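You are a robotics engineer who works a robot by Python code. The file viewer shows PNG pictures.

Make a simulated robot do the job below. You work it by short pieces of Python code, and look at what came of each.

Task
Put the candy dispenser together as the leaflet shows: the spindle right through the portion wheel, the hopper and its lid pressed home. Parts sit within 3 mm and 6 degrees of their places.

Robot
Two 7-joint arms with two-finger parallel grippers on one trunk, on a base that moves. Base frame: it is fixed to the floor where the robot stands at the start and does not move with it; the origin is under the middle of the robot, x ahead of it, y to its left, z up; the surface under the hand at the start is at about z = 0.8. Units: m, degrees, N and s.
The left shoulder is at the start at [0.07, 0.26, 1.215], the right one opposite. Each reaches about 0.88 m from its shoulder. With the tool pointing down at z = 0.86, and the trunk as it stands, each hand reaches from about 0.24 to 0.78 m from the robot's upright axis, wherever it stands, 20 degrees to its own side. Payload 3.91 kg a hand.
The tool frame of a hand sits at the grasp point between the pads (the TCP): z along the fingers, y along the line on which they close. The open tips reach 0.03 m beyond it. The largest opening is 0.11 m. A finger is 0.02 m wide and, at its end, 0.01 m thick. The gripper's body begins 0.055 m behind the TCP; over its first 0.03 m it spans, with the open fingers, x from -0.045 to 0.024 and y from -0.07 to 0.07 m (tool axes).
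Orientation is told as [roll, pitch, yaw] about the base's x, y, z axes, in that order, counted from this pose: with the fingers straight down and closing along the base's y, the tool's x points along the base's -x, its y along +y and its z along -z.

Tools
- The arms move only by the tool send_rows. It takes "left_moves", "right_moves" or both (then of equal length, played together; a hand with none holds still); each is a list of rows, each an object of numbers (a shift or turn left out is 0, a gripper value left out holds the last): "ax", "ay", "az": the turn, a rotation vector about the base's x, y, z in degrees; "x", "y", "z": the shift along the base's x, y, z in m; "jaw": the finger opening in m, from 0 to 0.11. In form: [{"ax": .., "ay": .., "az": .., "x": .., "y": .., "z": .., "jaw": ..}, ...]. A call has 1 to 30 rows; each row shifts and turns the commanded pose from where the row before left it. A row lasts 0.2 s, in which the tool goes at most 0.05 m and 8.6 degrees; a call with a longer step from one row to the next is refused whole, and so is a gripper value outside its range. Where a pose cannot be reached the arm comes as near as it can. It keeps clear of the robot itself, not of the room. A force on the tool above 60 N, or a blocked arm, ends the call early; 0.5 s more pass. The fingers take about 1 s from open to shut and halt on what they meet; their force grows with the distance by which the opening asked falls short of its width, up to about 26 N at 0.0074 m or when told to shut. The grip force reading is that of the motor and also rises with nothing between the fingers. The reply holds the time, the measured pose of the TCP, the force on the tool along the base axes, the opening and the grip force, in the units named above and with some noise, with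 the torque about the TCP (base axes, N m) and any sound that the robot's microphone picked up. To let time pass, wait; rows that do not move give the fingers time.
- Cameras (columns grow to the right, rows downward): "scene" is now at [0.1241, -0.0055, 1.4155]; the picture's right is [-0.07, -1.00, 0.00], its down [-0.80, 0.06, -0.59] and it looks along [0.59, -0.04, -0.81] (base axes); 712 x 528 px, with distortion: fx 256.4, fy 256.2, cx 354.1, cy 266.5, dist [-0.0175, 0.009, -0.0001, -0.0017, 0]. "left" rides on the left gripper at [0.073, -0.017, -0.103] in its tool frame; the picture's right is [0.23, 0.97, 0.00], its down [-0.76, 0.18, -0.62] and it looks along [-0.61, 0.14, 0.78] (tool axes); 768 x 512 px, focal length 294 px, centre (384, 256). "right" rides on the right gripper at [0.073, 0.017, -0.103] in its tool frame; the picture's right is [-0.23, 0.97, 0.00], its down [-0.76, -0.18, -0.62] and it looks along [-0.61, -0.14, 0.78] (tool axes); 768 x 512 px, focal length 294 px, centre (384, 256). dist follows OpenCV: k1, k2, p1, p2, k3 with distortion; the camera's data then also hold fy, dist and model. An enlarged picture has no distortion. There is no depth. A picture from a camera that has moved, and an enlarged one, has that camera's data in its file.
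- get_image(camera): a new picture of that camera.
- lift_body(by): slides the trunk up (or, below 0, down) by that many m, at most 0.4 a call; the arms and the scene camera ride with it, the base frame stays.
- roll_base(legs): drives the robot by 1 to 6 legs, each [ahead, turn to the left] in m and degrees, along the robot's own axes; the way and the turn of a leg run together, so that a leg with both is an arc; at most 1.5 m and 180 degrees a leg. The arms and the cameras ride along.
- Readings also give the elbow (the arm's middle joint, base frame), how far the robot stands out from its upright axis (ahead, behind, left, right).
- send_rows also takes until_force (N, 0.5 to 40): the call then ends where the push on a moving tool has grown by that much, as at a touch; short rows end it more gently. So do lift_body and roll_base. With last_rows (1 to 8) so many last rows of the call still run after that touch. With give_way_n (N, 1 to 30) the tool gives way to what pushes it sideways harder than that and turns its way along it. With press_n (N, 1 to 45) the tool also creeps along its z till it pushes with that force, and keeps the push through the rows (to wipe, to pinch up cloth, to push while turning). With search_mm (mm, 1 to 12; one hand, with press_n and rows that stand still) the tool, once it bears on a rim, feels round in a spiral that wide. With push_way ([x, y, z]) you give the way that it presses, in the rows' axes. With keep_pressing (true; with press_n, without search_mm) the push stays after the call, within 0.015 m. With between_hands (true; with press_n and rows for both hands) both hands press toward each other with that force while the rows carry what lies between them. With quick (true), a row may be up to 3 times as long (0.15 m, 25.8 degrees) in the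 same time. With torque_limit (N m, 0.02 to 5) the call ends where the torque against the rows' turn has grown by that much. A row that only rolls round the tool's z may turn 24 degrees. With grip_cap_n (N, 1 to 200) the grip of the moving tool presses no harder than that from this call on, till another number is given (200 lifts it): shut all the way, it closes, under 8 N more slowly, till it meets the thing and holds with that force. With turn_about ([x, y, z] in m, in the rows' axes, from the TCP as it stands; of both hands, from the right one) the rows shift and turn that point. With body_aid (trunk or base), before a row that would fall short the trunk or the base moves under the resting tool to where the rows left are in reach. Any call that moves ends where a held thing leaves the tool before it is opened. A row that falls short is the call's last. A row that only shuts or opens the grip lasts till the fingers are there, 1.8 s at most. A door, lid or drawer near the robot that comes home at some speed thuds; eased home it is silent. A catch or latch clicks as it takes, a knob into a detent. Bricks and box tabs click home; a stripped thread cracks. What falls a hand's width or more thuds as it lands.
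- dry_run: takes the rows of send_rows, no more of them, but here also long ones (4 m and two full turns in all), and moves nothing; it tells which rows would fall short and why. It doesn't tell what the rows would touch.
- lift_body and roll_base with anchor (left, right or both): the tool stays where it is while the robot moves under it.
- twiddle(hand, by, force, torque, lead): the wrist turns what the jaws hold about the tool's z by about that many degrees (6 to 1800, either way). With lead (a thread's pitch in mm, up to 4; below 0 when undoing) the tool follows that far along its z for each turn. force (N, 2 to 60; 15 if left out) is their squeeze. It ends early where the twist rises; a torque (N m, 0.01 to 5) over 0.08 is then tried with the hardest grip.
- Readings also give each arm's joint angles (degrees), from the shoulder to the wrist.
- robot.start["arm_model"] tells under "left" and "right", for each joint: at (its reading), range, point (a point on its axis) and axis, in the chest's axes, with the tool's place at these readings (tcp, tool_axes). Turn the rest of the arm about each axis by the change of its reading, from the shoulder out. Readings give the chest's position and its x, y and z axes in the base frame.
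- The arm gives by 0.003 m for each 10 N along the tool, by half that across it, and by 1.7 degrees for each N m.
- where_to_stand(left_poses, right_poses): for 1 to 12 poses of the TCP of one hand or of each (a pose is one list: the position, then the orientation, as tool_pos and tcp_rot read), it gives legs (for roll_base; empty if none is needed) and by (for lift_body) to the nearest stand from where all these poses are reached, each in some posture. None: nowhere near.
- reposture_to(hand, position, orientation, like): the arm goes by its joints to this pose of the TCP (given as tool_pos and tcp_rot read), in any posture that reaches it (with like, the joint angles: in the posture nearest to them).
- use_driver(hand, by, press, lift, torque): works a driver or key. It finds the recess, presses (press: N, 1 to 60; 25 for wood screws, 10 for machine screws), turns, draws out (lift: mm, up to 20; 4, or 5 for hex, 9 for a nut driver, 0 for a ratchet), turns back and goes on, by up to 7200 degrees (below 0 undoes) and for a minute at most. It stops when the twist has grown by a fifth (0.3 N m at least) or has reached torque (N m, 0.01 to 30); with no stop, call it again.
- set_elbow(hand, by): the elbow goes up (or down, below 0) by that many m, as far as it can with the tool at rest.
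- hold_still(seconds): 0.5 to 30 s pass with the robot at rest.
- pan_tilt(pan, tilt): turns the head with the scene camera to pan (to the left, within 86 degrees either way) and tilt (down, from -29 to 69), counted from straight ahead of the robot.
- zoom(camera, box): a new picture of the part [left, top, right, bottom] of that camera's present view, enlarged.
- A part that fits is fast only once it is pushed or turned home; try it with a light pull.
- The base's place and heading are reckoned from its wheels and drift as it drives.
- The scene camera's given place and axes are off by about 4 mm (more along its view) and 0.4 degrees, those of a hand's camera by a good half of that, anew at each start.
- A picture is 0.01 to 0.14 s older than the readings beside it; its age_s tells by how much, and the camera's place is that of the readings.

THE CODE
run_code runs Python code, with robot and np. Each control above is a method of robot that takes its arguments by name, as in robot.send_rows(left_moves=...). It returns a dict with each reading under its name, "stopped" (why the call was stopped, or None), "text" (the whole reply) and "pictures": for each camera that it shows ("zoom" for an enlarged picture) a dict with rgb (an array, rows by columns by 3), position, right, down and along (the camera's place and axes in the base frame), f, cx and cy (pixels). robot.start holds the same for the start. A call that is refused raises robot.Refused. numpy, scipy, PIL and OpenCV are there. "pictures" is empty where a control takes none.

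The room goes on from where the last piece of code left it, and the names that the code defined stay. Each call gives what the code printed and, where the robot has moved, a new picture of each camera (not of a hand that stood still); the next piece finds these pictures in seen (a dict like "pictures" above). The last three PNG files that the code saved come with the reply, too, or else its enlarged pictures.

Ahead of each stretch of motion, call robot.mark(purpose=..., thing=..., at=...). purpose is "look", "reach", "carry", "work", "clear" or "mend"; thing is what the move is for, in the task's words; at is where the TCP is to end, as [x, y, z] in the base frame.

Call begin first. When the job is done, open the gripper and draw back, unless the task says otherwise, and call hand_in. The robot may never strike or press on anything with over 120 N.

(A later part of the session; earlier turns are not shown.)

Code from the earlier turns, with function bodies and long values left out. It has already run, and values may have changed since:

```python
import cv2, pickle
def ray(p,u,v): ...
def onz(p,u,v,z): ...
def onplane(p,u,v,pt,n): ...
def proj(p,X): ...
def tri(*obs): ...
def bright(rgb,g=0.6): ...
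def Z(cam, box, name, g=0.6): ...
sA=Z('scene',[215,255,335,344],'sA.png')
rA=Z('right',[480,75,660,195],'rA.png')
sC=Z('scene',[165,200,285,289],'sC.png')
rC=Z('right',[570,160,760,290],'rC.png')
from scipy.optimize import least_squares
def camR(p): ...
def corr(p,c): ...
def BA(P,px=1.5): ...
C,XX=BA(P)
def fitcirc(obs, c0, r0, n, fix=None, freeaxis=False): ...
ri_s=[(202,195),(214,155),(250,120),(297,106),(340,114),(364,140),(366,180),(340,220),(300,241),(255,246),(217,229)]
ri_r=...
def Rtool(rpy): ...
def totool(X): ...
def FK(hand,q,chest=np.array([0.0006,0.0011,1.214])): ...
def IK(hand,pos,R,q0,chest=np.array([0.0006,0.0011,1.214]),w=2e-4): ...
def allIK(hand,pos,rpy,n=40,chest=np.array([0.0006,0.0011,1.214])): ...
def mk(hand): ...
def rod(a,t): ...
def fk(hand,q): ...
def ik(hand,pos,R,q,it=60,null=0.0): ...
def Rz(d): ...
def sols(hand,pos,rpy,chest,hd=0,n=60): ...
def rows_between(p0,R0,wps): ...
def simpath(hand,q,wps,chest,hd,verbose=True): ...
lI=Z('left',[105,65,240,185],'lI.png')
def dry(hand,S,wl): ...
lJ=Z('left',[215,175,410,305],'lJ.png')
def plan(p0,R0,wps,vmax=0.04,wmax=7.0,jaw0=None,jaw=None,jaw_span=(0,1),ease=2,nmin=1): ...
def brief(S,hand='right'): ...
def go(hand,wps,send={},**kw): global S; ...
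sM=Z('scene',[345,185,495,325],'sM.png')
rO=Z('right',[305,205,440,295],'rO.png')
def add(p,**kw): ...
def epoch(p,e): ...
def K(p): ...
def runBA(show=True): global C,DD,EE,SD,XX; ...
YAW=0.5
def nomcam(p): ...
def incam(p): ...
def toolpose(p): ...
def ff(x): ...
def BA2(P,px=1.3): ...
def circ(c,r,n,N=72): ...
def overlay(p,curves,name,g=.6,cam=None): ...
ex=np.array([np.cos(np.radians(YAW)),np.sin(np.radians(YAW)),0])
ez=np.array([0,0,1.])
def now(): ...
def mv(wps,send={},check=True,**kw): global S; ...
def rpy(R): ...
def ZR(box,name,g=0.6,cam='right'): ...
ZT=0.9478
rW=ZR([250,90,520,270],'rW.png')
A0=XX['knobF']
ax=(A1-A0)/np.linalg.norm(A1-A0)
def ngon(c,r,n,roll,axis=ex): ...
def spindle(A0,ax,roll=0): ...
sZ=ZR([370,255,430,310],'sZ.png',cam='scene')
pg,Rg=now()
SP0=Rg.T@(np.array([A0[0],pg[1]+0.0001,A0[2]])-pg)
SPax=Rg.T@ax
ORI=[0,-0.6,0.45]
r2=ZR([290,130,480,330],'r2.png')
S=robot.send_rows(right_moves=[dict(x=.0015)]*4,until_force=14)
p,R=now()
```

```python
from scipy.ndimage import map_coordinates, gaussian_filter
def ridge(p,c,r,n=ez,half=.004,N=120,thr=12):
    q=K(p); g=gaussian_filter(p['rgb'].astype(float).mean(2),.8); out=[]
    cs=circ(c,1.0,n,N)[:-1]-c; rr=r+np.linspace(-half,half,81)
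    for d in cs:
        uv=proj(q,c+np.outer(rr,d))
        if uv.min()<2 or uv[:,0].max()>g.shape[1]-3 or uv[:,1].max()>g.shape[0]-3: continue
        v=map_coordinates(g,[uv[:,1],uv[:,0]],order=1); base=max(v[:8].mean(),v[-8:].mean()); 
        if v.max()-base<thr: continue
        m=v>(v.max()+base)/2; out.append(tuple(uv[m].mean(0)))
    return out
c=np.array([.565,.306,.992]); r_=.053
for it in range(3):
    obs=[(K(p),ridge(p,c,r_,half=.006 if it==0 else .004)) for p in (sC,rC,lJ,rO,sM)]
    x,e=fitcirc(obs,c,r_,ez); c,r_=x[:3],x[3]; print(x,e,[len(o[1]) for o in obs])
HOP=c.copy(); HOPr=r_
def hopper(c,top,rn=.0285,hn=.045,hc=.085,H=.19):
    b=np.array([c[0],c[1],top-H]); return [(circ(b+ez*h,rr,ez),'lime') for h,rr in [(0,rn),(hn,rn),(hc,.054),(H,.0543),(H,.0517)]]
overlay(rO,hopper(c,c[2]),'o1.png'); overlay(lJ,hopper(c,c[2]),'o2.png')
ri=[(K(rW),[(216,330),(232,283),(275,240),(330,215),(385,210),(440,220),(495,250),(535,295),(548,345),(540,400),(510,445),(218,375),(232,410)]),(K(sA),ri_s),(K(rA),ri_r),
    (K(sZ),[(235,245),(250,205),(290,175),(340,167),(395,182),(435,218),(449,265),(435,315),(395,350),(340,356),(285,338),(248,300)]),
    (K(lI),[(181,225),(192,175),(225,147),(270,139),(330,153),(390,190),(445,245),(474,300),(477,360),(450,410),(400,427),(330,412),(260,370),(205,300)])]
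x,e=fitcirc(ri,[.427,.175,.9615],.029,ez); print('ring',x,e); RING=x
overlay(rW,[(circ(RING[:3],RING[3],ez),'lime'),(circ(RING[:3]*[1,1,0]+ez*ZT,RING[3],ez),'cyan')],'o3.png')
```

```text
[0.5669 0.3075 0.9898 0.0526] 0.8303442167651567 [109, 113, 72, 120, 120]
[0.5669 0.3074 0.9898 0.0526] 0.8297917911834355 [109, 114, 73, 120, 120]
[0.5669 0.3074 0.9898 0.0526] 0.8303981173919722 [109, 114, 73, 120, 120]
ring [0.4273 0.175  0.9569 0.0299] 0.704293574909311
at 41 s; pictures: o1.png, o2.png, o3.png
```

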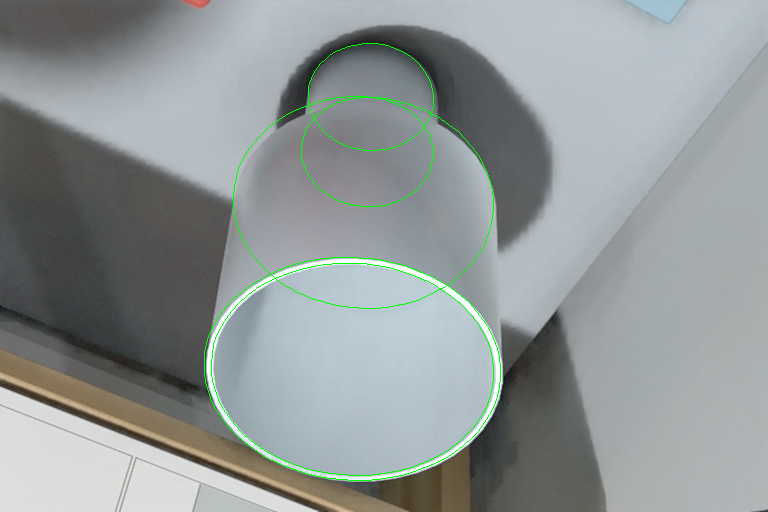

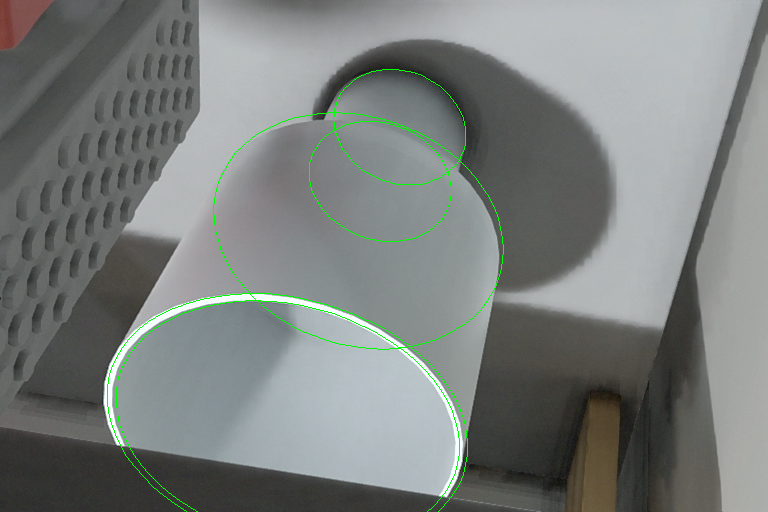

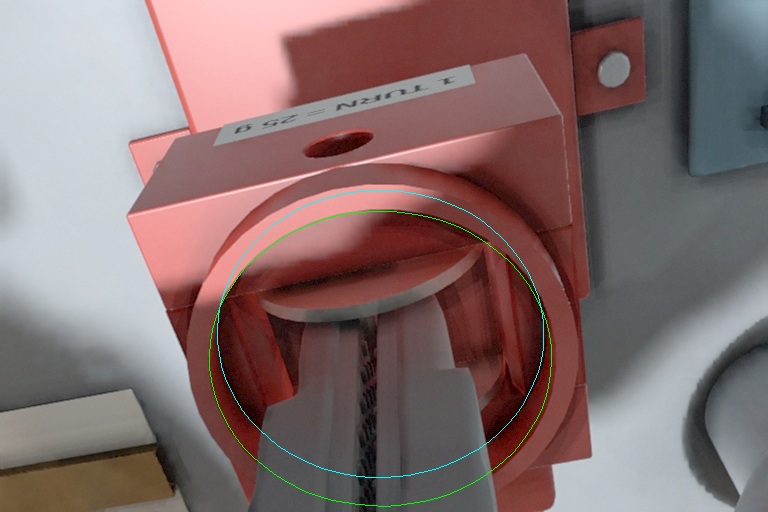

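```python
robot.mark(purpose='clear',thing='spindle',at=[0.379,0.175,1.02])
S=robot.send_rows(right_moves=[dict(x=-.004),dict(jaw=0.046)]); brief(S)
HY=-20
Rh=Rtool([0,0,HY]); HG=HOP-Rh[:,1]*HOPr; print(HG)
robot.mark(purpose='reach',thing='hopper',at=[HG[0],HG[1],0.982])
p,R=now()
mv([([p[0],p[1],1.005],None),([.45,.20,1.06],-8),([HG[0]-.01,HG[1]-.005,1.066],HY),([HG[0],HG[1],1.045],HY)],vmax=.035,jaw0=.046,jaw=.028,jaw_span=(.4,.9))
p,R=now(); print(p,rpy(R))
r5=ZR([300,40,700,320],'r5.png')
s5=ZR([365,258,435,310],'s5.png',cam='scene')
```

```text
stopped None | t 41.7 | pos [0.3827, 0.1746, 0.9616] rot [-0.3, -0.4, 0.5] F [-0.2, 0.5, 0.3] T [-0.03, 0.01, 0.0] w 0.0459 g 0.0 
 q [89.7, 14.6, -122.8, 116.3, -60.6, -14.2, -129.0] elbow [0.5485, 0.063, 1.3464] chest [-0.0006, -0.0003, 1.3657]
["right joints allow a turn about the tool's z of: [300.0, -40.0]"]
[0.5489 0.258  0.9898]
stopped None | t 44.2 | pos [0.5491, 0.2589, 1.0443] rot [0.3, 0.1, -19.9] F [0.6, -0.3, 1.1] T [-0.02, 0.02, -0.04] w 0.0278 g 0.1 
 q [98.9, 18.8, -120.1, 85.2, -63.1, 10.3, -139.9] elbow [0.5622, 0.0383, 1.4077] chest [-0.0006, -0.0005, 1.3661]
["right joints allow a turn about the tool's z of: [320.0, -40.0]"]
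[0.5482 0.2587 1.0437] [  0.3264   0.0178 -19.8557]
at 44 s; pictures: scene, right, r5.png, s5.png
```

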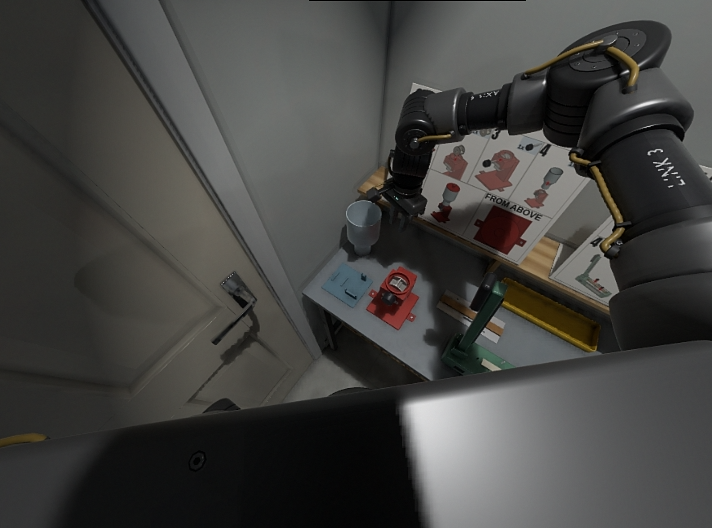

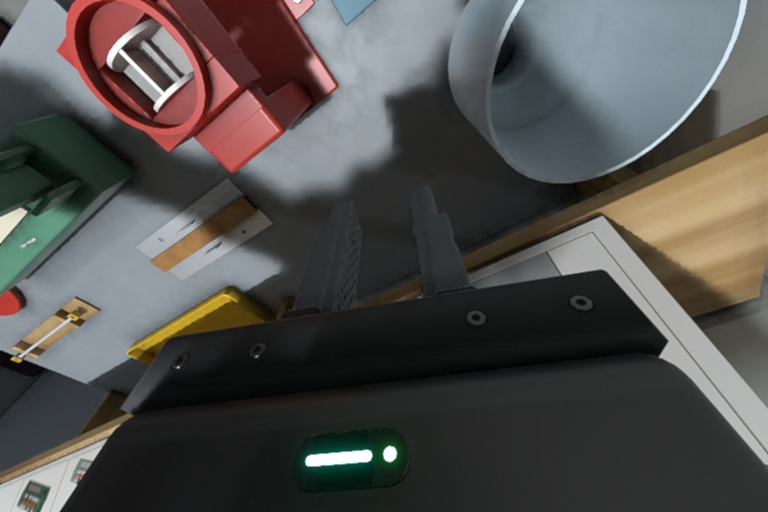

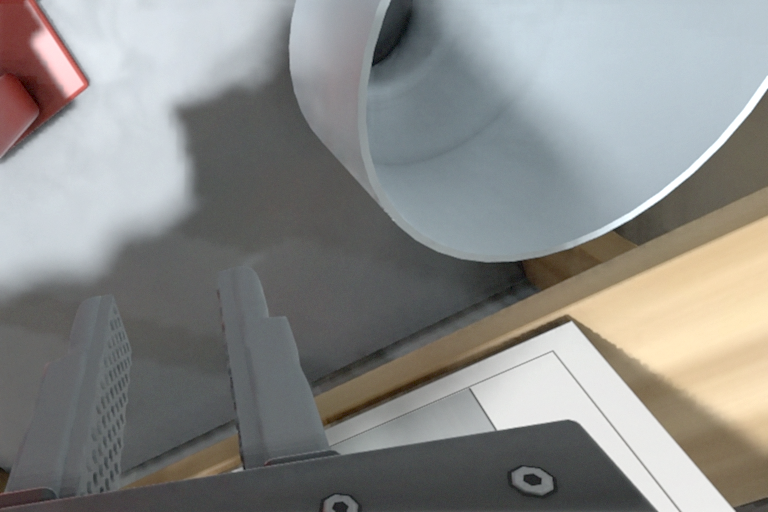

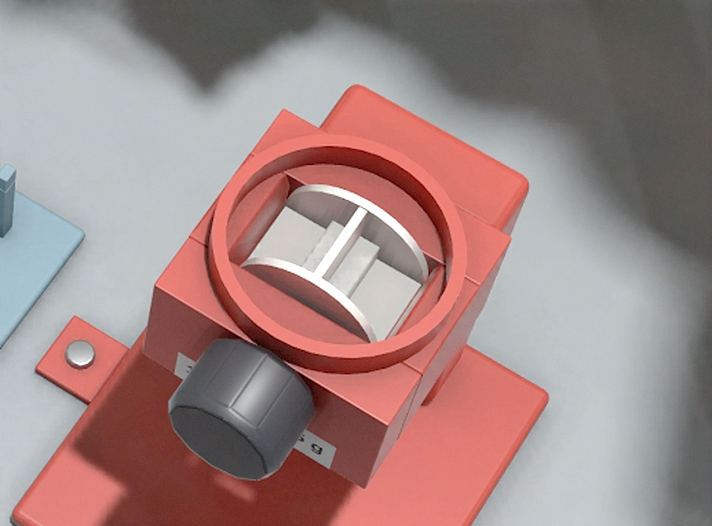

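```python
print(S['text'])
s6=ZR([315,185,425,270],'s6.png',cam='scene')
r6=ZR([400,0,768,245],'r6.png')
overlay(s6,hopper(HOP,HOP[2]),'o1.png')
```

```text
clock: 44.2
left_tool_pos: [-0.1447, 0.282, 0.5029]
left_tcp_rot: [-0.1, 0.2, -11.4]
left_contact_force: [-0.6, -0.2, -0.8]
left_torque: [0.02, 0.0, 0.01]
left_width: 0.1097
left_gripper_force: 0.0
left_joint angles: [13.9, -6.1, 139.6, 34.9, 4.8, -20.1, 164.0]
left_elbow: [-0.0643, 0.268, 0.992]
right_tool_pos: [0.5491, 0.2589, 1.0443]
right_tcp_rot: [0.3, 0.1, -19.9]
right_contact_force: [0.6, -0.3, 1.1]
right_torque: [-0.02, 0.02, -0.04]
right_width: 0.0278
right_gripper_force: 0.1
right_joint angles: [98.9, 18.8, -120.1, 85.2, -63.1, 10.3, -139.9]
right_elbow: [0.5622, 0.0383, 1.4077]
right joints allow a turn about the tool's z of: [320.0, -40.0]
trunk travel left (down, up): [-0.875, 0.065]
robot x, y, heading: [0.003, -0.0001, 43.3]
stands out: [0.637, 0.284, 0.379, 0.437]
chest position: [-0.0006, -0.0005, 1.3661]
chest axes: [[0.7269, 0.6867, 0.0], [-0.6867, 0.7269, 0.0], [0.0, 0.0, 1.0]]
head pan, tilt: [-8.0, 58.0]
at 44 s; pictures: s6.png, r6.png, o1.png
```

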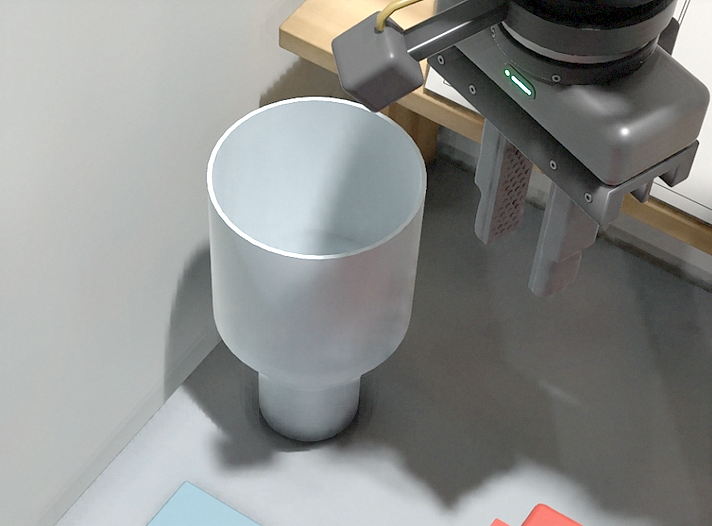

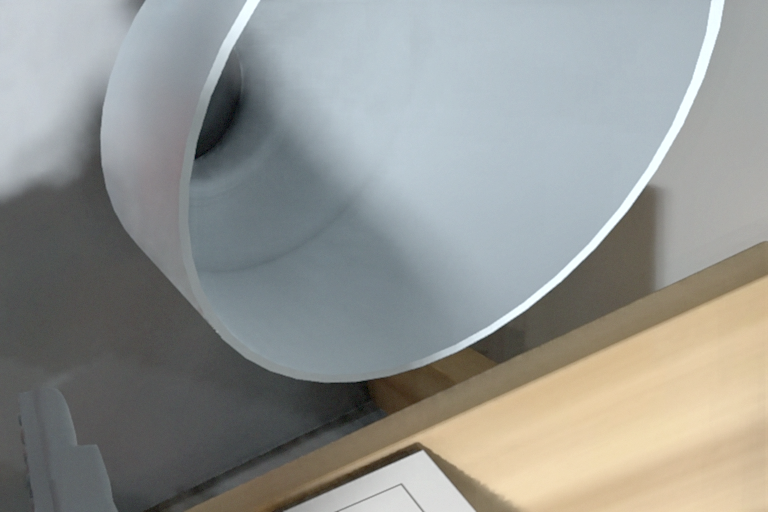

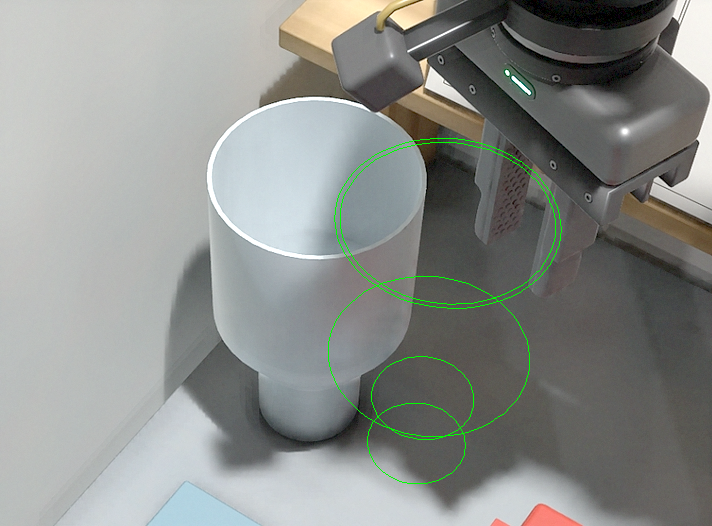

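```python
hs=[(209,175),(225,130),(265,104),(310,97),(355,104),(405,134),(425,180),(412,220),(375,248),(325,257),(275,250),(228,222)]
hr=[(252,5),(215,70),(192,150),(185,220),(197,290),(230,343),(280,372),(340,378),(420,363),(500,324),(580,260),(650,175),(700,75),(717,5)]
x,e=fitcirc([(K(s6),hs),(K(r6),hr)],[.545,.375,.99],.053,ez); print(x,e)
c,r_=x[:3],x[3]
obs=[(K(p),ridge(p,c,r_,half=.004)) for p in (s6,r6)]
x,e=fitcirc(obs,c,r_,ez); print(x,e,[len(o[1]) for o in obs])
for o in obs: print(fitcirc([o],c,r_,ez,fix=(2,.9898)))
HOP=x[:3].copy()
overlay(s6,hopper(HOP,HOP[2],rn=.029),'o1.png'); overlay(r6,hopper(HOP,HOP[2],rn=.029),'o2.png')
```

```text
[0.5558 0.377  0.9885 0.0534] 0.7198382709763855
[0.5541 0.3756 0.9908 0.0525] 0.2019449515502272 [80, 37]
(array([0.5549, 0.3759, 0.9898, 0.0527]), np.float64(0.09050997051591274))
(array([0.5543, 0.3767, 0.9898, 0.0528]), np.float64(0.05041850344055324))
at 44 s; pictures: o1.png, o2.png
```

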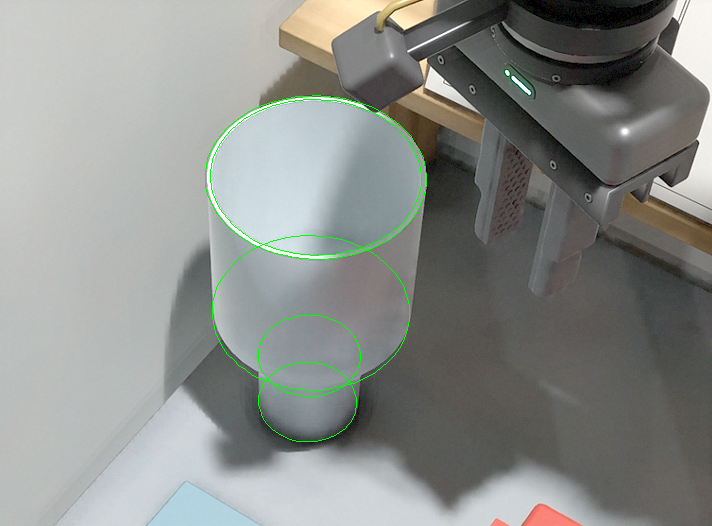

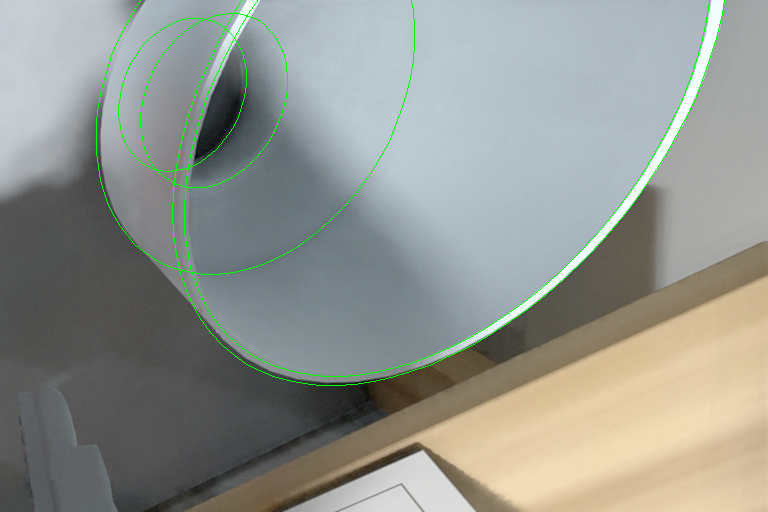

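```python
HOP=np.array([.5546,.3763,.9898]); HOPr=.0527
HG=HOP-Rh[:,1]*HOPr; print(HG)
robot.mark(purpose='reach',thing='hopper',at=[HG[0],HG[1],0.982])
mv([([HG[0]+.003,HG[1]-.02,1.044],HY),([HG[0],HG[1],1.032],HY)],vmax=.025,ease=1)
p,R=now(); print(p,rpy(R))
r7=ZR([330,60,720,320],'r7.png')
obs=[(K(r7),ridge(r7,HOP,HOPr,half=.006))]
x,e=fitcirc(obs,HOP,HOPr,ez,fix=(2,.9898)); print(x,e,len(obs[0][1]),'in tool',R.T@(x[:3]-p))
```

```text
[0.5366 0.3268 0.9898]
stopped None | t 45.7 | pos [0.5368, 0.3288, 1.0335] rot [0.1, 0.3, -19.8] F [-0.4, 0.0, 1.3] T [-0.02, 0.02, -0.01] w 0.0278 g 0.1 
 q [95.9, 6.9, -121.3, 67.7, -63.2, 16.8, -143.6] elbow [0.5205, 0.1044, 1.3894] chest [-0.0005, -0.0004, 1.3661]
["right joints allow a turn about the tool's z of: [320.0, -40.0]"]
[0.5367 0.3282 1.0327] [  0.0604   0.1618 -19.8135]
[0.5538 0.3767 0.9898 0.0529] 0.5831494630953987 64 in tool [0.0003 0.0514 0.0429]
at 46 s; pictures: scene, right, r7.png
```

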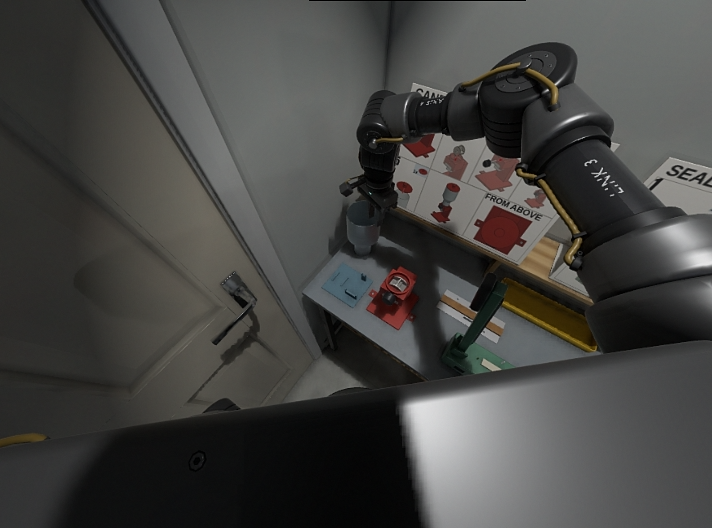

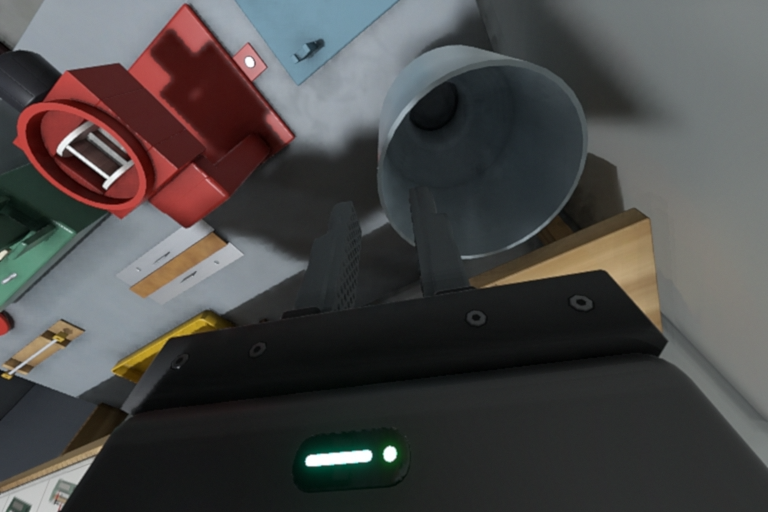

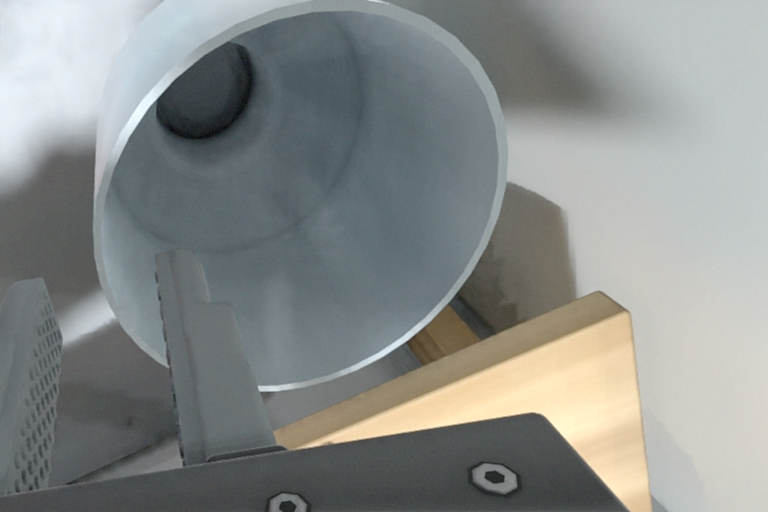

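```python
tgt=p-R[:,1]*0.0008; tgt[2]=0.982
mv([(tgt,HY)],send=dict(until_force=4),vmax=.012,ease=1)
if S['stopped'] is None:
    r8a=ZR([330,60,768,350],None)
    S=robot.send_rows(right_moves=[dict(jaw=0.012),dict(jaw=0.006),dict(jaw=0.0)]); brief(S)
p,R=now(); print(p,rpy(R))
r8=ZR([330,60,768,350],'r8.png')
s8=ZR([315,185,425,270],'s8.png',cam='scene')
```

```text
stopped None | t 48.3 | pos [0.5367, 0.3257, 0.9829] rot [0.1, 0.3, -19.8] F [0.0, 0.6, -0.7] T [0.0, 0.0, 0.0] w 0.0278 g 0.0 
 q [90.5, 5.6, -123.4, 63.5, -59.6, 14.8, -145.1] elbow [0.5124, 0.1134, 1.3523] chest [-0.0004, -0.0004, 1.3661]
["right joints allow a turn about the tool's z of: [330.0, -40.0]"]
stopped None | t 49.3 | pos [0.5367, 0.326, 0.9826] rot [-0.1, -0.3, -20.3] F [0.5, 0.1, -0.3] T [0.1, -0.04, 0.02] w 0.0042 g 25.7 
 q [90.6, 5.3, -123.4, 63.3, -60.0, 14.7, -144.5] elbow [0.5098, 0.1123, 1.3546] chest [-0.0006, -0.0002, 1.3661]
["right joints allow a turn about the tool's z of: [330.0, -40.0]"]
[0.5359 0.3261 0.9815] [ -0.1868  -0.3518 -20.3986]
at 49 s; pictures: scene, right, r8.png, s8.png
```

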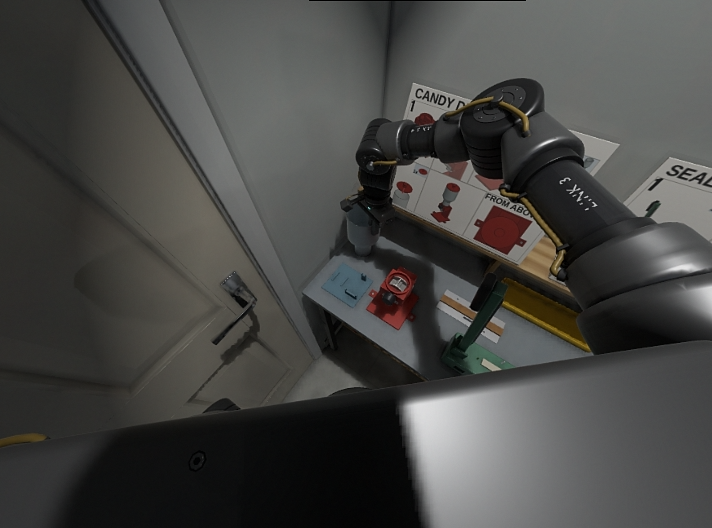

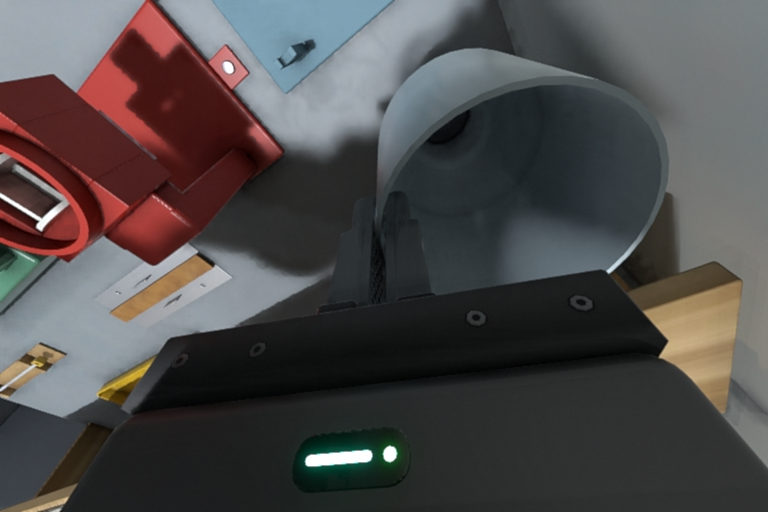

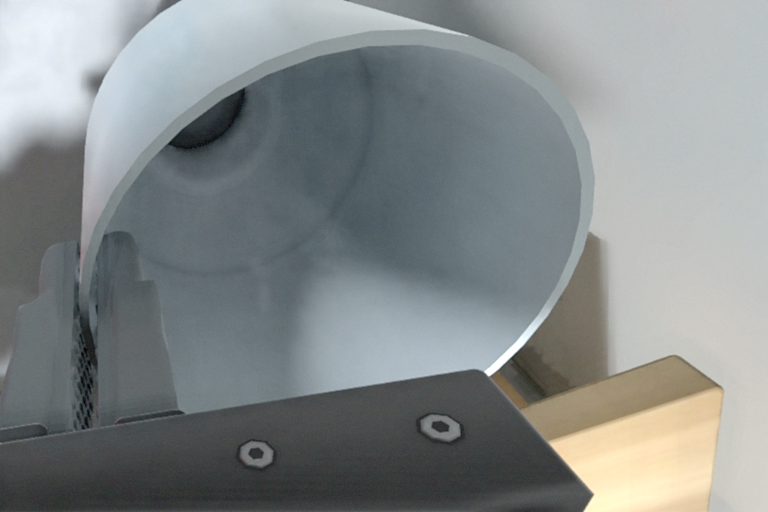

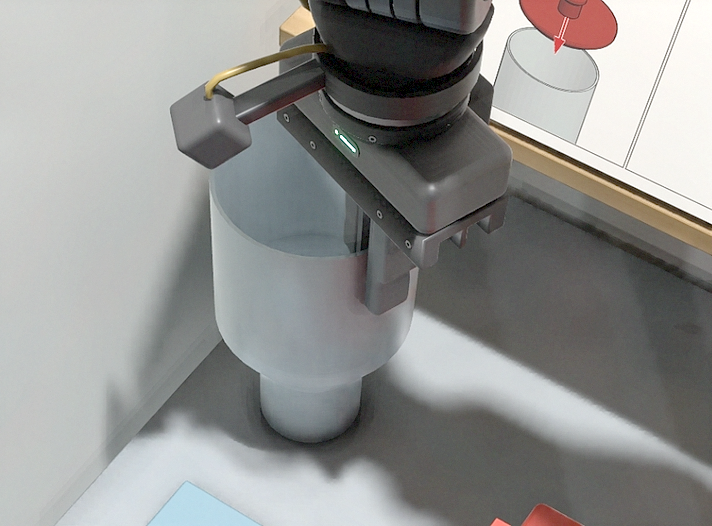

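```python
pH,RH=now()
RC=np.array([.4273,.1753,.9578])
TG=RC-Rh[:,1]*HOPr
robot.mark(purpose='carry',thing='hopper',at=[TG[0],TG[1],1.129])
mv([([.535,.323,1.04],HY),([.51,.28,1.14],HY),([.45,.18,1.172],HY),([TG[0],TG[1],1.153],HY)],vmax=.028,ease=3)
p,R=now(); print(p,rpy(R))
r9=ZR([330,60,768,350],'r9.png')
s9=ZR([345,215,465,305],'s9.png',cam='scene')
r9b=ZR([340,0,580,160],'r9b.png')
```

```text
stopped None | t 53.0 | pos [0.4095, 0.125, 1.1544] rot [0.0, 0.2, -19.9] F [0.1, 0.1, -1.0] T [-0.07, 0.01, -0.02] w 0.0042 g 26.4 
 q [115.7, 28.0, -111.9, 136.3, -67.3, 9.2, -101.0] elbow [0.5667, -0.0332, 1.5035] chest [0.0002, -0.0014, 1.364]
["right joints allow a turn about the tool's z of: [270.0, -70.0]"]
[0.4103 0.1248 1.1551] [ -0.0596   0.0544 -19.9508]
at 53 s; pictures: scene, right, r9.png, s9.png, r9b.png
```

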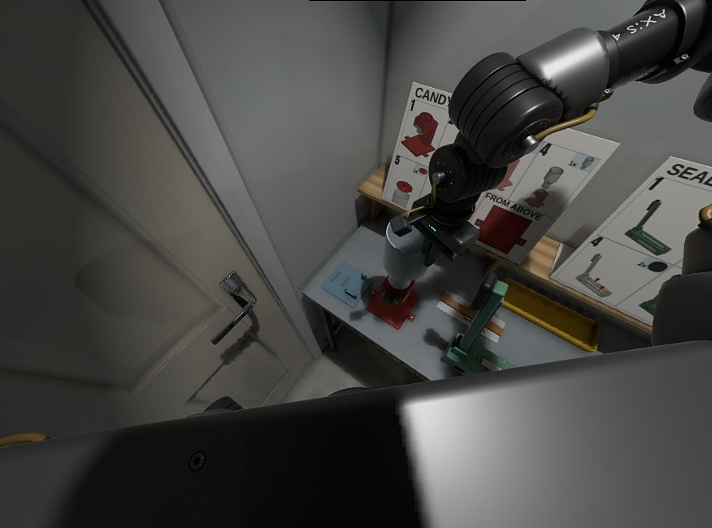

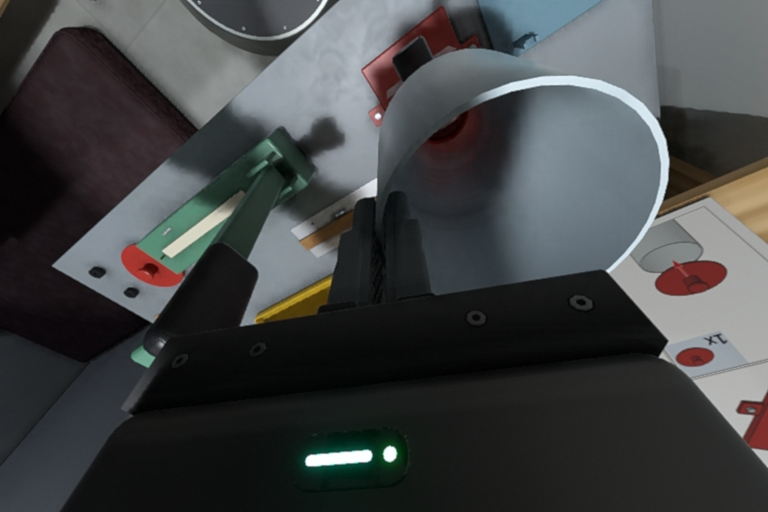

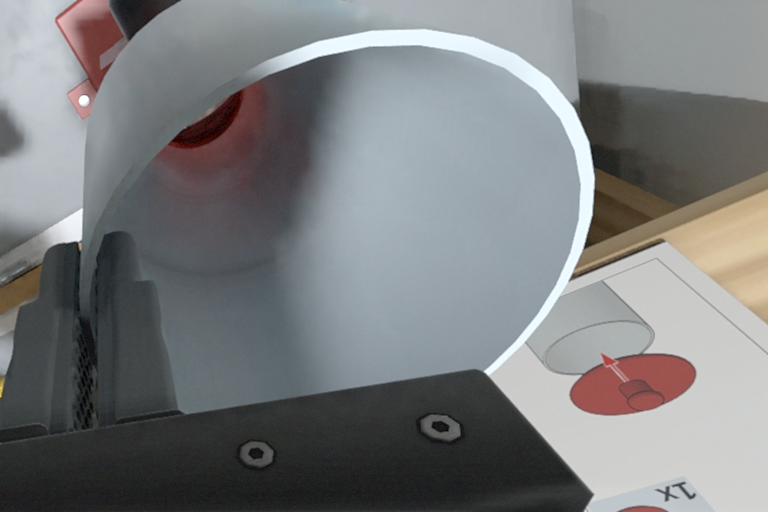

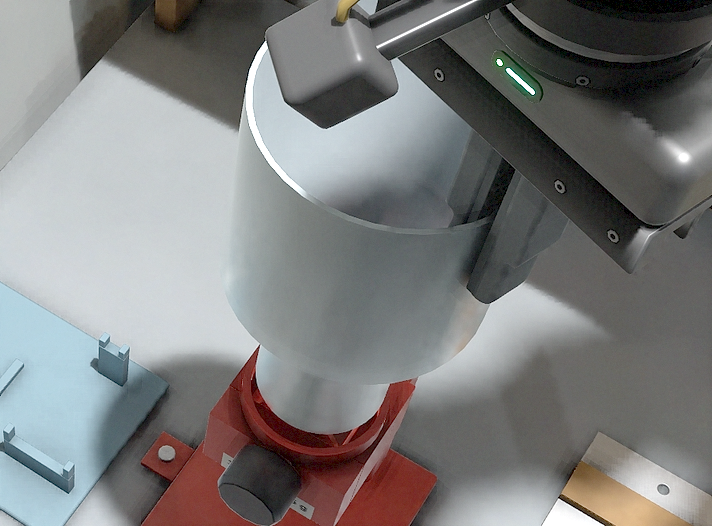

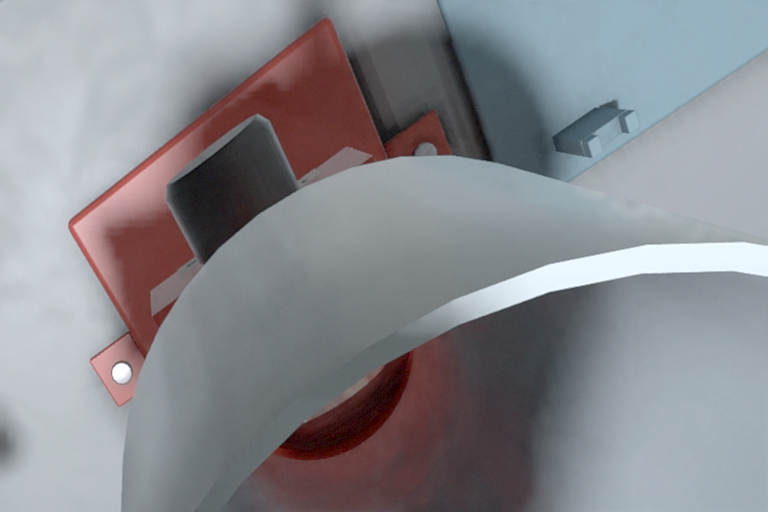

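```python
s10=ZR([372,268,424,307],'s10.png',cam='scene')
# in-hand pose of the foot, from the grasp
obs=[(K(r8),[(165,148),(205,104),(260,70),(320,47),(380,38),(440,39),(500,56),(550,92),(578,135),(588,185),(580,245),(555,298),(520,343)])]
x,e=fitcirc(obs,HOP,HOPr,ez,fix=(2,.9898)); print('rim at grasp',x,e)
def edgefit(p,pts,c,r,z):
    f=lambda x:[(np.linalg.norm((onz(K(p),u,v,z)-[x[0],x[1],z]))-r)*1000 for u,v in pts]
    s=least_squares(f,c[:2],x_scale=1e-3); return s.x,np.round(s.fun,1)
print('foot s6',edgefit(s6,[(261,412),(270,427),(288,438),(308,441),(330,437),(348,425),(358,408)],HOP,.029,.801))
print('foot s8',edgefit(s8,[(262,413),(271,428),(289,439),(310,442),(332,438),(350,426),(360,408)],HOP,.029,.801))
FOOT=RH.T@(np.array([.5546,.3757,.801])-pH); RIM=RH.T@(np.array([.5546,.3757,.9898])-pH)
ft=p+R@FOOT; print('foot now',ft,'rim now',p+R@RIM)
overlay(s10,[(circ(ft,.029,ez),'lime'),(circ(RC,.0299,ez),'cyan'),(circ(RC,.0338,ez),'yellow'),([XX['screwL']],'lime')],'o1.png')
overlay(s5,[(circ(RC,.0299,ez),'cyan'),(circ(RC,.0338,ez),'yellow'),(circ(RC*[1,1,0]+ez*ZT,.0299,ez),'lime'),([XX['screwL']],'lime')]+spindle(np.array([.3697,.175,.9362]),ex)[:2],'o2.png')
```

```text
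rim at grasp [0.553  0.3754 0.9898 0.0522] 0.3473616764011465
foot s6 (array([0.5545, 0.3754]), array([ 0.1,  0.4,  0.2, -0.3, -0.3, -0.1,  0.8]))
foot s8 (array([0.5542, 0.3744]), array([ 0.3,  0.5,  0.2, -0.5, -0.3,  0. ,  0.9]))
foot now [0.4276 0.1754 0.9748] rim now [0.4287 0.1746 1.1635]
at 53 s; pictures: s10.png, o1.png, o2.png
```

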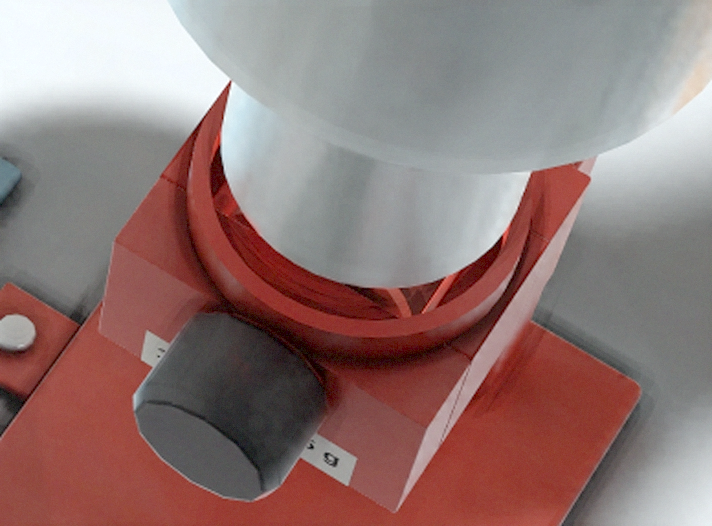

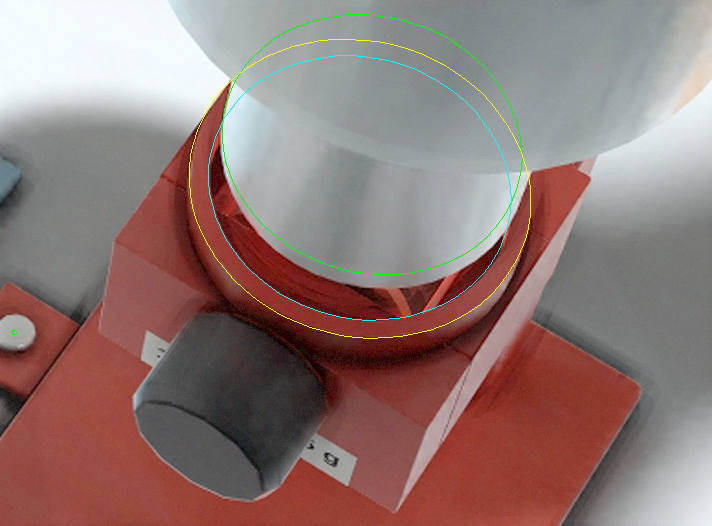

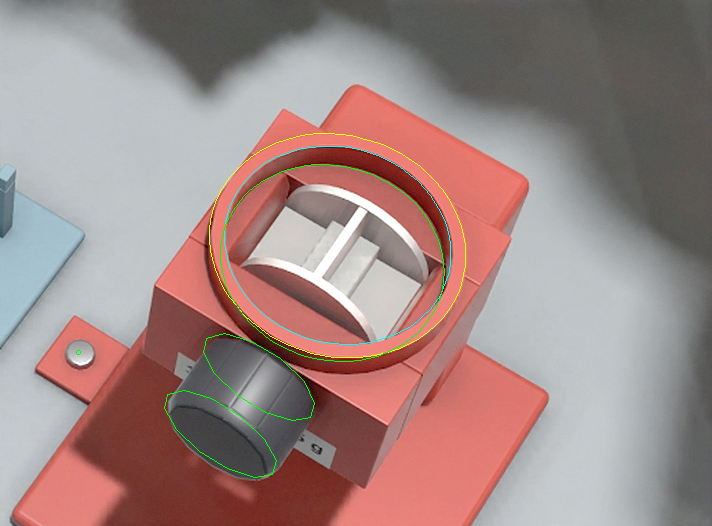

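```python
def edges(p,c,r,angs,half=.004,sign=None):
    q=K(p); g=gaussian_filter(p['rgb'].astype(float)[:,:,1],1.0); out=[]
    rr=r+np.linspace(-half,half,161)
    for a in np.radians(angs):
        uv=proj(q,c+np.outer(rr,[np.cos(a),np.sin(a),0])); v=map_coordinates(g,[uv[:,1],uv[:,0]],order=1); d=np.gradient(v)
        i=np.argmax(np.abs(d) if sign is None else sign*d); out.append(tuple(uv[i]))
    return out
pts=edges(s10,np.array([.4255,.175,.9735]),.0293,np.arange(125,272,6),sign=-1)
for z in (.9715,.9725,.9735,.9748):
    print(z,fitcirc([(K(s10),pts)],[.426,.175,z],.029,ez,fix=(2,z)))
pts6=edges(s6,np.array([.5545,.3755,.8005]),.0293,np.arange(140,290,6),half=.003,sign=-1)
for z in (.799,.800,.801,.802): print('table',z,fitcirc([(K(s6),pts6)],[.5545,.3755,z],.029,ez,fix=(2,z)))
print(proj(K(s10),XX['screwL']),proj(K(s10),XX['topFL']))
```

```text
0.9715 (array([0.4272, 0.1746, 0.9715, 0.0293]), np.float64(0.08443944782618482))
0.9725 (array([0.4266, 0.1745, 0.9725, 0.0293]), np.float64(0.08429605857731882))
0.9735 (array([0.426 , 0.1743, 0.9735, 0.0292]), np.float64(0.0841526693284578))
0.9748 (array([0.4253, 0.1741, 0.9748, 0.0292]), np.float64(0.08396626330494415))
table 0.799 (array([0.5554, 0.3767, 0.799 , 0.0284]), np.float64(0.5953478310011444))
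table 0.8 (array([0.5547, 0.3764, 0.8   , 0.0284]), np.float64(0.5945676430230259))
table 0.801 (array([0.5541, 0.376 , 0.801 , 0.0283]), np.float64(0.59378745504531))
table 0.802 (array([0.5535, 0.3756, 0.802 , 0.0283]), np.float64(0.5930072670668409))
[[ 14.0324 332.4784]] [[112.1564 240.3918]]
at 53 s; pictures: none, as the robot has not moved
```

```python
mv([(p+[.0008,.0005,-.008],None),(p+[.0008,.0005,-.027],None)],send=dict(until_force=5),vmax=.003,ease=1)
p,R=now(); print(p,rpy(R))
s11=ZR([372,268,424,307],'s11.png',cam='scene')
```

```text
stopped stopped in row 11 (right hand): the force on the tool changed by as much as was asked; the commanded pose now lies on the row's line, as far along as the tool got | t 55.9 | pos [0.4111, 0.1274, 1.1295] rot [0.0, 0.1, -19.9] F [-0.7, 0.4, -0.1] T [-0.12, -0.33, -0.01] w 0.0042 g 26.3 
 q [111.9, 27.4, -113.1, 135.5, -67.4, 4.9, -101.7] elbow [0.57, -0.0242, 1.4855] chest [0.0001, -0.0014, 1.364]
["right joints allow a turn about the tool's z of: [270.0, -70.0]", 'heard: snap', "stopped in row 11 (right hand): the force on the tool changed by as much as was asked; the commanded pose now lies on the row's line, as far along as the tool got"]
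[0.4098 0.1257 1.1301] [  0.0386  -0.0126 -19.8436]
at 56 s; pictures: scene, right, s11.png
```

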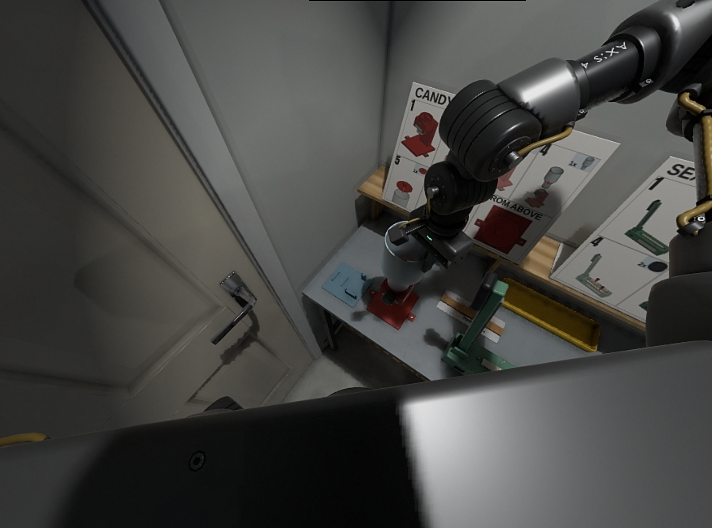

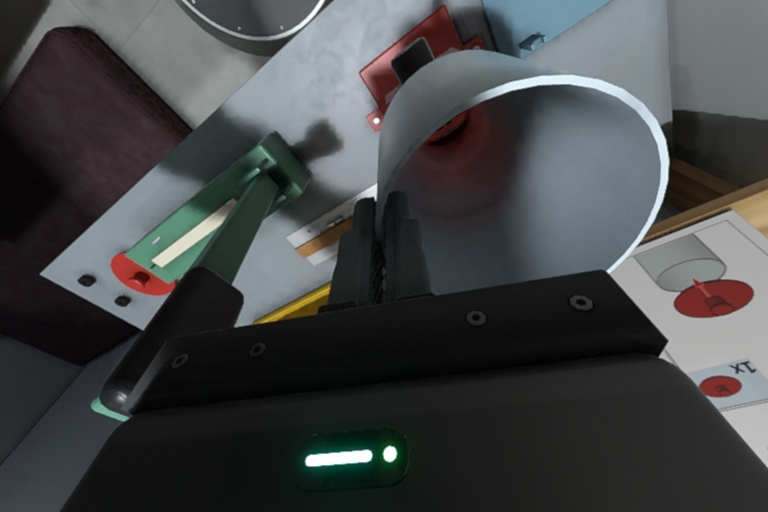

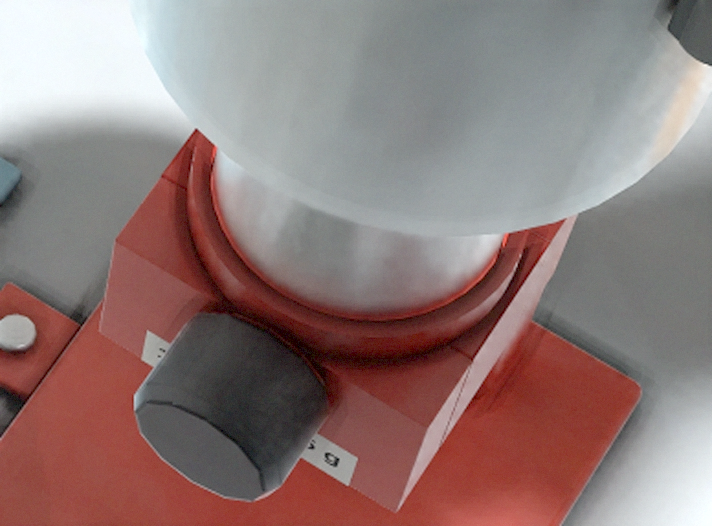

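```python
robot.mark(purpose='work',thing='hopper',at=[p[0],p[1],p[2]+.002])
S=robot.send_rows(right_moves=[dict(z=.001),dict(z=.001),dict(),dict(),dict()],until_force=4); brief(S)
s12=ZR([372,268,424,307],'s12.png',cam='scene')
d=cv2.phaseCorrelate(s11['rgb'][150:260,150:650,1].astype(np.float32),s12['rgb'][150:260,150:650,1].astype(np.float32)); print(d)
rl=ZR([60,215,225,325],'rl.png')
```

```text
stopped stopped in row 3 (right hand): the force on the tool changed by as much as was asked; the commanded pose now lies on the row's line, as far along as the tool got | t 57.1 | pos [0.4111, 0.1274, 1.1295] rot [0.0, 0.2, -19.9] F [-0.2, -0.6, -1.1] T [-0.13, -0.29, -0.01] w 0.0042 g 25.5 
 q [111.9, 27.4, -113.1, 135.6, -67.4, 4.9, -101.7] elbow [0.57, -0.0242, 1.4855] chest [0.0003, -0.0013, 1.3641]
["right joints allow a turn about the tool's z of: [270.0, -70.0]", "stopped in row 3 (right hand): the force on the tool changed by as much as was asked; the commanded pose now lies on the row's line, as far along as the tool got"]
((-0.2082238020104228, 0.3925234872482477), 0.8998060078938802)
at 57 s; pictures: scene, s12.png, rl.png
```

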